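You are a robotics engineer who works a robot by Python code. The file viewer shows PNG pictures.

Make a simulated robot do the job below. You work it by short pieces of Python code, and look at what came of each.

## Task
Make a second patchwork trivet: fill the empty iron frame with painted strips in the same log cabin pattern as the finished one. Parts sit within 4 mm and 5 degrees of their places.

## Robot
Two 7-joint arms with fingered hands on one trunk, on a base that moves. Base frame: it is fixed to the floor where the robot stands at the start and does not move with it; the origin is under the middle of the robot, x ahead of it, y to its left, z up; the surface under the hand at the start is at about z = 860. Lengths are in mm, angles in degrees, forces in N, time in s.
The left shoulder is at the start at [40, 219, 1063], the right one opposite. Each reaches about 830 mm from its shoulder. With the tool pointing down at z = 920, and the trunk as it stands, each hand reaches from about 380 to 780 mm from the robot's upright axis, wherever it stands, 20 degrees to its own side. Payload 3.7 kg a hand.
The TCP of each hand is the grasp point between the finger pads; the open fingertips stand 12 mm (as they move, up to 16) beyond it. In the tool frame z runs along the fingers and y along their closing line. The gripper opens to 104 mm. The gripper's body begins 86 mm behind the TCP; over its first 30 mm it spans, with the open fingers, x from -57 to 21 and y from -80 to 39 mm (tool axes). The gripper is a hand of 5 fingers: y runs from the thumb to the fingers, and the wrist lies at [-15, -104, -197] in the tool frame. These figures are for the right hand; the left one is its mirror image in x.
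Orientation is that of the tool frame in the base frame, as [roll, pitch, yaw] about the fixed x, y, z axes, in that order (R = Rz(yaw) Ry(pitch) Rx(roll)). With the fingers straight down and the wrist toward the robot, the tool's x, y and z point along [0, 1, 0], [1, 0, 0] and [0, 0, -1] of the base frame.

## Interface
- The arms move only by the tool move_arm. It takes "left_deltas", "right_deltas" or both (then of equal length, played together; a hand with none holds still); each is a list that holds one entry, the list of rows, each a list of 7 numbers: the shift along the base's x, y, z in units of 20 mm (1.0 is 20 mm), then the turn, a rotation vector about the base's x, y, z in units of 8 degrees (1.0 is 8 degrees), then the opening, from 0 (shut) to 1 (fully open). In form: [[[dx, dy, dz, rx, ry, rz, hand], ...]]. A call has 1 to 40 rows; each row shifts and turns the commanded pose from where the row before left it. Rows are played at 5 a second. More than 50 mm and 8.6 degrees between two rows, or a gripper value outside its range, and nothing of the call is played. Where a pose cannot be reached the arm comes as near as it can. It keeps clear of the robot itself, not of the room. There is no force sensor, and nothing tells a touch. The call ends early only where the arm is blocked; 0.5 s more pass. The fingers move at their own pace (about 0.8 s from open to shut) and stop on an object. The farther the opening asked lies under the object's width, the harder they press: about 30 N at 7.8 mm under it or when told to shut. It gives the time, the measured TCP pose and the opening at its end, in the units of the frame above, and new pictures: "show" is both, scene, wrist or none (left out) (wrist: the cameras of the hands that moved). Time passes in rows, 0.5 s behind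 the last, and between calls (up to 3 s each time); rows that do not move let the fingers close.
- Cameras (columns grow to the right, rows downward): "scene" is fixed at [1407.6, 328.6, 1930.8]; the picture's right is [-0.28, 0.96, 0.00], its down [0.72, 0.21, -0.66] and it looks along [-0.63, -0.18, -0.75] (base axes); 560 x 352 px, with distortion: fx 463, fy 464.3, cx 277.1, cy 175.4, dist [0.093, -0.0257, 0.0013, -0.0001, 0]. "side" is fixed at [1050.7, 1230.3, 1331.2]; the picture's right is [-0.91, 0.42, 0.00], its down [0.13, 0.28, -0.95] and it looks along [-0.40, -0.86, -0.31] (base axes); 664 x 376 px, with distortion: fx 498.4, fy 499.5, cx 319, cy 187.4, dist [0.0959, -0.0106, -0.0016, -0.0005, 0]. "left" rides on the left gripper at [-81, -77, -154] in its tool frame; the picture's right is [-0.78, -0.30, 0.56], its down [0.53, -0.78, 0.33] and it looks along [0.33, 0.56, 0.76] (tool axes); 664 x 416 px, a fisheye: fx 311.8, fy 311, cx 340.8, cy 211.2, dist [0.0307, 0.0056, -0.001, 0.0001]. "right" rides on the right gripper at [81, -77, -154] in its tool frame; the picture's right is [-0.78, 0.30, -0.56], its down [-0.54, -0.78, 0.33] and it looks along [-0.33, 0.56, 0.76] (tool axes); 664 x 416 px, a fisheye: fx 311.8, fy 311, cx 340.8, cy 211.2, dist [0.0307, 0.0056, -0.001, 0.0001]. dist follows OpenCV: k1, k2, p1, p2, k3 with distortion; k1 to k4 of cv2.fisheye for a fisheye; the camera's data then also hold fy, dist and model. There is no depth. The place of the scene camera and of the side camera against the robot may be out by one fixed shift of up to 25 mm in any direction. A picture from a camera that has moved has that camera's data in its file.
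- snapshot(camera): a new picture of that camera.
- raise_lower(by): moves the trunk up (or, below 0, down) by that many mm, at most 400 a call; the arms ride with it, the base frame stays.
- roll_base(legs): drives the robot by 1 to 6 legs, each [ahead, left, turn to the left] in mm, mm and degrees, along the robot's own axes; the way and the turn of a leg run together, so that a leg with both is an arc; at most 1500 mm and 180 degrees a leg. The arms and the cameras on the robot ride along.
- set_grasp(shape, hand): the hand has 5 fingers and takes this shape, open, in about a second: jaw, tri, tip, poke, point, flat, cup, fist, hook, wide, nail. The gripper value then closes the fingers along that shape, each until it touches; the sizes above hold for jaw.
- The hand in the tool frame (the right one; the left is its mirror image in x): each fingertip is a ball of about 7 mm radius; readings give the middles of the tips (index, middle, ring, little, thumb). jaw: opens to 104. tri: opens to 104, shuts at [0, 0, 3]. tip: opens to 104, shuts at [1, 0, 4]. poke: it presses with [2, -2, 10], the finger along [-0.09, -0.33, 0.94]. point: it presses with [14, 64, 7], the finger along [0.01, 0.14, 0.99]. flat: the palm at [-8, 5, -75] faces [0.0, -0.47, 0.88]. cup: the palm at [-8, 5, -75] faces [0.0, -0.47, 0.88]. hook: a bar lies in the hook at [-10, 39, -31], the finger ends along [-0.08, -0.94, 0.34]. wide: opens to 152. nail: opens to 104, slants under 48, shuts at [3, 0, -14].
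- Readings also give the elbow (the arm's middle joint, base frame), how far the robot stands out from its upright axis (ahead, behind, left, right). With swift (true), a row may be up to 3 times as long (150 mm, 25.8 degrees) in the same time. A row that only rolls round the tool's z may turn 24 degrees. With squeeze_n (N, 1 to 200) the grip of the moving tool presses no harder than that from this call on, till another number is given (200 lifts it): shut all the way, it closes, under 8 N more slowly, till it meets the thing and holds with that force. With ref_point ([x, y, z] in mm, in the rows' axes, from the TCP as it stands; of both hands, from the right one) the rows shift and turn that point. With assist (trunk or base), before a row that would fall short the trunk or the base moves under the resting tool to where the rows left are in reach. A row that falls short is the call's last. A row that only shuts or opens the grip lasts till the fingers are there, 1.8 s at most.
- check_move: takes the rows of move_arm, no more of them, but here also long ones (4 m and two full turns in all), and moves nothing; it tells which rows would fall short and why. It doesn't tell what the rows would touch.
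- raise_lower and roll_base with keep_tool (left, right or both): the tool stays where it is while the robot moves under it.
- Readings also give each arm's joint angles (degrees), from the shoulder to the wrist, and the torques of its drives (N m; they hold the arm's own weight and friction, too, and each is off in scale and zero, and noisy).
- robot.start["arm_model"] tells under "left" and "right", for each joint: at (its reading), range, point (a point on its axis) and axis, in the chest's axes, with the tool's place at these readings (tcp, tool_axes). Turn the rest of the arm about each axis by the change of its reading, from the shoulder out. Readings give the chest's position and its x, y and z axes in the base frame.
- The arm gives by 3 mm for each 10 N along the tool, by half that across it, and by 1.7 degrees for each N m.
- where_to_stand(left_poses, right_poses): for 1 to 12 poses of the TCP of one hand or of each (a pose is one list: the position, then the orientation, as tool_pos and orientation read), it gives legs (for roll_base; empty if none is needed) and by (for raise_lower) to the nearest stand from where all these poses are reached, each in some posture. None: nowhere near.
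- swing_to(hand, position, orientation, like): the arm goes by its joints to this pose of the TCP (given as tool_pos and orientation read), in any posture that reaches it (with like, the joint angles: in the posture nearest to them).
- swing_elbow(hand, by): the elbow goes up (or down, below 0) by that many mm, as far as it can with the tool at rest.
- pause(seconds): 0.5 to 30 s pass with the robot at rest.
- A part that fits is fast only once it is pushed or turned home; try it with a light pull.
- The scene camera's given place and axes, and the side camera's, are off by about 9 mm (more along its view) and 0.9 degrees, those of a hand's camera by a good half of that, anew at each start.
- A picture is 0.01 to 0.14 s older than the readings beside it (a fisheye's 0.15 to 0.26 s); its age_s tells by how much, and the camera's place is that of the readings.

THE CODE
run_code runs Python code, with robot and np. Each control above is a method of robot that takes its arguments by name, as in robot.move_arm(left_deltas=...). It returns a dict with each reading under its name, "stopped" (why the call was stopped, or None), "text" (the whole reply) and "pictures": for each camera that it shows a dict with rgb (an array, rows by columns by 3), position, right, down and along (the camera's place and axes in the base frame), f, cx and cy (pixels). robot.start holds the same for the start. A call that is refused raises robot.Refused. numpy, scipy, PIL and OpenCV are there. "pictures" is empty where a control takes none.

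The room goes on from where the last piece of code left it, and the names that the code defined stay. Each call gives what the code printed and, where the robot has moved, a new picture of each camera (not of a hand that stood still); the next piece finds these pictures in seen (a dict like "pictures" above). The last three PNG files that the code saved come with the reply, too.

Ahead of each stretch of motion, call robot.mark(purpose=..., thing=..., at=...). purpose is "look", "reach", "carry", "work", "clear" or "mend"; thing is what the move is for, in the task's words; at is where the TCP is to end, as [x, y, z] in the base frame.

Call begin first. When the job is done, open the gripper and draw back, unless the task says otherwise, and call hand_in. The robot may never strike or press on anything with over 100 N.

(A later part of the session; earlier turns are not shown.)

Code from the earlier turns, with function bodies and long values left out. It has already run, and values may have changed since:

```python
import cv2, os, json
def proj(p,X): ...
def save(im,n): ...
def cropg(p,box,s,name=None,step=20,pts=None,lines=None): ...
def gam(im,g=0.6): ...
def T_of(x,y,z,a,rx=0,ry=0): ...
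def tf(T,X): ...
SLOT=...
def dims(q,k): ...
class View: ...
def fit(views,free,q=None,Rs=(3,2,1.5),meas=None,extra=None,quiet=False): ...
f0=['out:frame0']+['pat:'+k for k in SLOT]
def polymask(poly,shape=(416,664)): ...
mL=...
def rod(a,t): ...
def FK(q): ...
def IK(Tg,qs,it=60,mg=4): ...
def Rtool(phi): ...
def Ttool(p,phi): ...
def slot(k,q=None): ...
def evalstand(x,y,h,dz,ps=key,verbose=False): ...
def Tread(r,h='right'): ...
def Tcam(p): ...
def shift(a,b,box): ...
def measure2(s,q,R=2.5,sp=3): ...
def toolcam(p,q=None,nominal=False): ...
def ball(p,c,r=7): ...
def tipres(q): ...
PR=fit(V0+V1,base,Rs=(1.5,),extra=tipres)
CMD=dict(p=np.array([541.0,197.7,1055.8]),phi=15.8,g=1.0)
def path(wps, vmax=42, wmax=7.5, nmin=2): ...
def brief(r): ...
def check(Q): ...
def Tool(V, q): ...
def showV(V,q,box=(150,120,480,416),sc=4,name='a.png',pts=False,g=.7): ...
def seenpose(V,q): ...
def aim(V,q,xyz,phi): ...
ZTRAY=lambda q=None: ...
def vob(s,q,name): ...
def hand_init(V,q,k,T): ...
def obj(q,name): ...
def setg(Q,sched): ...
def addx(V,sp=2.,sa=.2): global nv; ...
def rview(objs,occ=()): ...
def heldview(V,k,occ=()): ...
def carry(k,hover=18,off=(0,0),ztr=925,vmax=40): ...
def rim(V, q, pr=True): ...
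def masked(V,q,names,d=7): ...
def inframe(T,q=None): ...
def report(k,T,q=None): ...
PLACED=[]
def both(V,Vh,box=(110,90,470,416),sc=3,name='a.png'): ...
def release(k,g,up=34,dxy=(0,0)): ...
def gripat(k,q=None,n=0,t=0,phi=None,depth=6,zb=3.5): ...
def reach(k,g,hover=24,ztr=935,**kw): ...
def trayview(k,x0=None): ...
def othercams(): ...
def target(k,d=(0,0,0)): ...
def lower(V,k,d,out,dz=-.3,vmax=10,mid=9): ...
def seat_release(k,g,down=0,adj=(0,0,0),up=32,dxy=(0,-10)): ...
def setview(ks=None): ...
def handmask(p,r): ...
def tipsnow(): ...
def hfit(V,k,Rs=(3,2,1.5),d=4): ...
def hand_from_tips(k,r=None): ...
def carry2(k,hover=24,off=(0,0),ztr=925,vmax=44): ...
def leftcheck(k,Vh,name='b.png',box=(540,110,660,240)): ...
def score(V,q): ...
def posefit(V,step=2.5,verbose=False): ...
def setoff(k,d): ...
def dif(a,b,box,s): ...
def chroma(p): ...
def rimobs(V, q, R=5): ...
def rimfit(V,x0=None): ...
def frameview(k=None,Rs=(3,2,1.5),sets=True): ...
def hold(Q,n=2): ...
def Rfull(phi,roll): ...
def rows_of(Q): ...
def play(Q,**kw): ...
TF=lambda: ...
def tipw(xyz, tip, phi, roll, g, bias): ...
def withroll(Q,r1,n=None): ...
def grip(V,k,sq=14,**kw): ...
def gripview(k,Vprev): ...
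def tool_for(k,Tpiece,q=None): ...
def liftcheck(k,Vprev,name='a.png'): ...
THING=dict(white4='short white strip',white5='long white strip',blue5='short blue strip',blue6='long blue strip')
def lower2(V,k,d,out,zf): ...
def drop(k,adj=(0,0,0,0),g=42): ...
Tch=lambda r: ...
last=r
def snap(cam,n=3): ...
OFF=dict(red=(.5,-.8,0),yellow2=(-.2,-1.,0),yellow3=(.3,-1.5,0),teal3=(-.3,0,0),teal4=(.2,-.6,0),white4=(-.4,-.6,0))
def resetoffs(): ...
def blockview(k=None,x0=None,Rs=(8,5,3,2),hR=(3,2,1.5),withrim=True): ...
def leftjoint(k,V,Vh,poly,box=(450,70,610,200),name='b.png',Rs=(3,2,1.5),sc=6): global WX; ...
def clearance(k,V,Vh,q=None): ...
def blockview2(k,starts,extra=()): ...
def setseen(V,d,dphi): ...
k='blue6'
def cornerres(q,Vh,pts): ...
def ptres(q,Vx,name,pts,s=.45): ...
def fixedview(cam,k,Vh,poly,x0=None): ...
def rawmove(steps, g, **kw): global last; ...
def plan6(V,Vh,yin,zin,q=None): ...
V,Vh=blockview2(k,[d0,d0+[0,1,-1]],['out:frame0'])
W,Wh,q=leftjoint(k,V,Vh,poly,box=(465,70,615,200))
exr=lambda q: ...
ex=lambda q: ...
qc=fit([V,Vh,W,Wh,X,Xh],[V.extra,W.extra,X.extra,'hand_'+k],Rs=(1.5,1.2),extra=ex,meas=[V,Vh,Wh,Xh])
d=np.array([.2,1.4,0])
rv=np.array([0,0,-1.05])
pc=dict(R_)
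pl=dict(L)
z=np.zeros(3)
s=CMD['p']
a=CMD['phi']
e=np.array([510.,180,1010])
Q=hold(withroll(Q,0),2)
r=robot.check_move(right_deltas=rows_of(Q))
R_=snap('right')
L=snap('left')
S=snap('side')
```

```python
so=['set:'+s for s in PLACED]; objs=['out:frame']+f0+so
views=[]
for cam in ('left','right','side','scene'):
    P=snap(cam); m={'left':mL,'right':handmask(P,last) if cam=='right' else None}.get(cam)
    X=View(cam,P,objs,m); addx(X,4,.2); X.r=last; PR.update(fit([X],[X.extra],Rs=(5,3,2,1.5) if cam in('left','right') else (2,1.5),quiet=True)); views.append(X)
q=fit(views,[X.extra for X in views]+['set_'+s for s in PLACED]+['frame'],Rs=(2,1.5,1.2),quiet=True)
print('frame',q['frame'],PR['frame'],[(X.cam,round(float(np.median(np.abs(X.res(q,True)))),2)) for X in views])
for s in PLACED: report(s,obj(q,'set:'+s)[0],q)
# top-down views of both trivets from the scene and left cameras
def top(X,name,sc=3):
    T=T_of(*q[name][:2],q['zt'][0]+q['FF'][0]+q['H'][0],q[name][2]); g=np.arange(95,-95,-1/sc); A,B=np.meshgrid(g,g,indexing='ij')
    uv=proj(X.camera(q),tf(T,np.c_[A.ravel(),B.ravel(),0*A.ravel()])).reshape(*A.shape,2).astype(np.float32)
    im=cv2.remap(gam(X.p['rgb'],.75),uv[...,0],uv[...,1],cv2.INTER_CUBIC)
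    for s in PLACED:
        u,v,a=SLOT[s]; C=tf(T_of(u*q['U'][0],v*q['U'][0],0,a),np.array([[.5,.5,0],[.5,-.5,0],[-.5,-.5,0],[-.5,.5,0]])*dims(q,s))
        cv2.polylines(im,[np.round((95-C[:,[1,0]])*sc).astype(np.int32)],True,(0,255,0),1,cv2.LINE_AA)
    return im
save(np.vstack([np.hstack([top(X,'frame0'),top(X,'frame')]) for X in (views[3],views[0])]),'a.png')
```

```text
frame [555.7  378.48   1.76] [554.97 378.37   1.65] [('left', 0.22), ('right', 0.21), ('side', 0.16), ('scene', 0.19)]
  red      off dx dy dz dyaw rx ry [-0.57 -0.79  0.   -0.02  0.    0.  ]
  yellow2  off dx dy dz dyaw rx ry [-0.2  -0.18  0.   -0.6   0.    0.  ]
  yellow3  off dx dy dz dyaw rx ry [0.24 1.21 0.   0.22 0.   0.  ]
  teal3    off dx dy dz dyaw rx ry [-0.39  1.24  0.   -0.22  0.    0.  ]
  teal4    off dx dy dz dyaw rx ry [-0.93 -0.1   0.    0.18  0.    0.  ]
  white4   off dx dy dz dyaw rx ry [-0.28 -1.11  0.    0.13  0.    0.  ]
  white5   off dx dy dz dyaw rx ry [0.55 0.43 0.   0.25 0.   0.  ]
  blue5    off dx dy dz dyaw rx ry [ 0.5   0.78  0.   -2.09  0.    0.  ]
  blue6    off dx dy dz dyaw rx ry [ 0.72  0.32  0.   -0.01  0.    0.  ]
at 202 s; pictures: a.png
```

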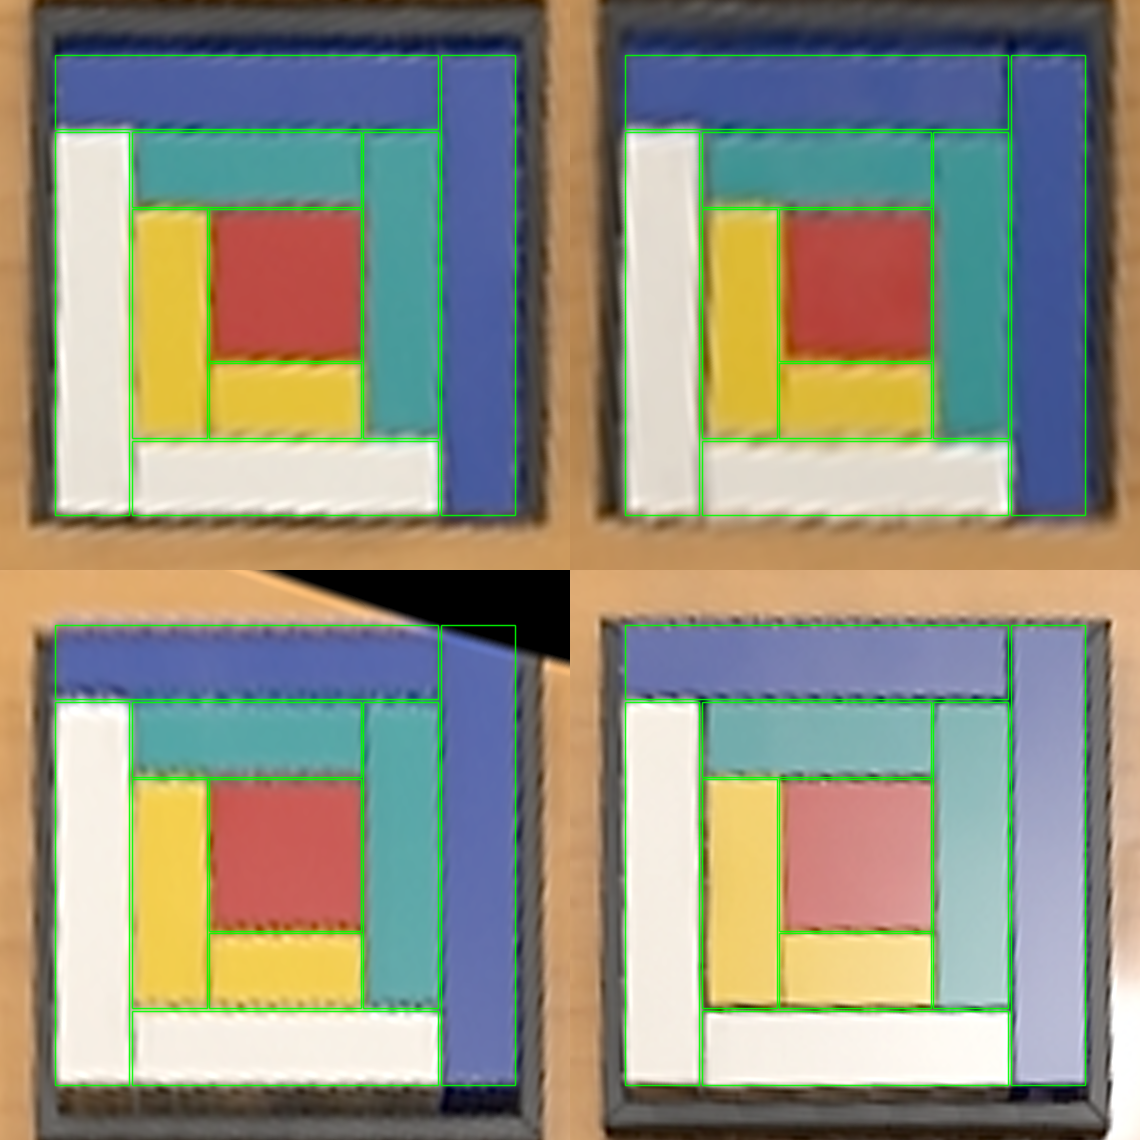

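Request:
hand_in()

```text
Handed in.
```

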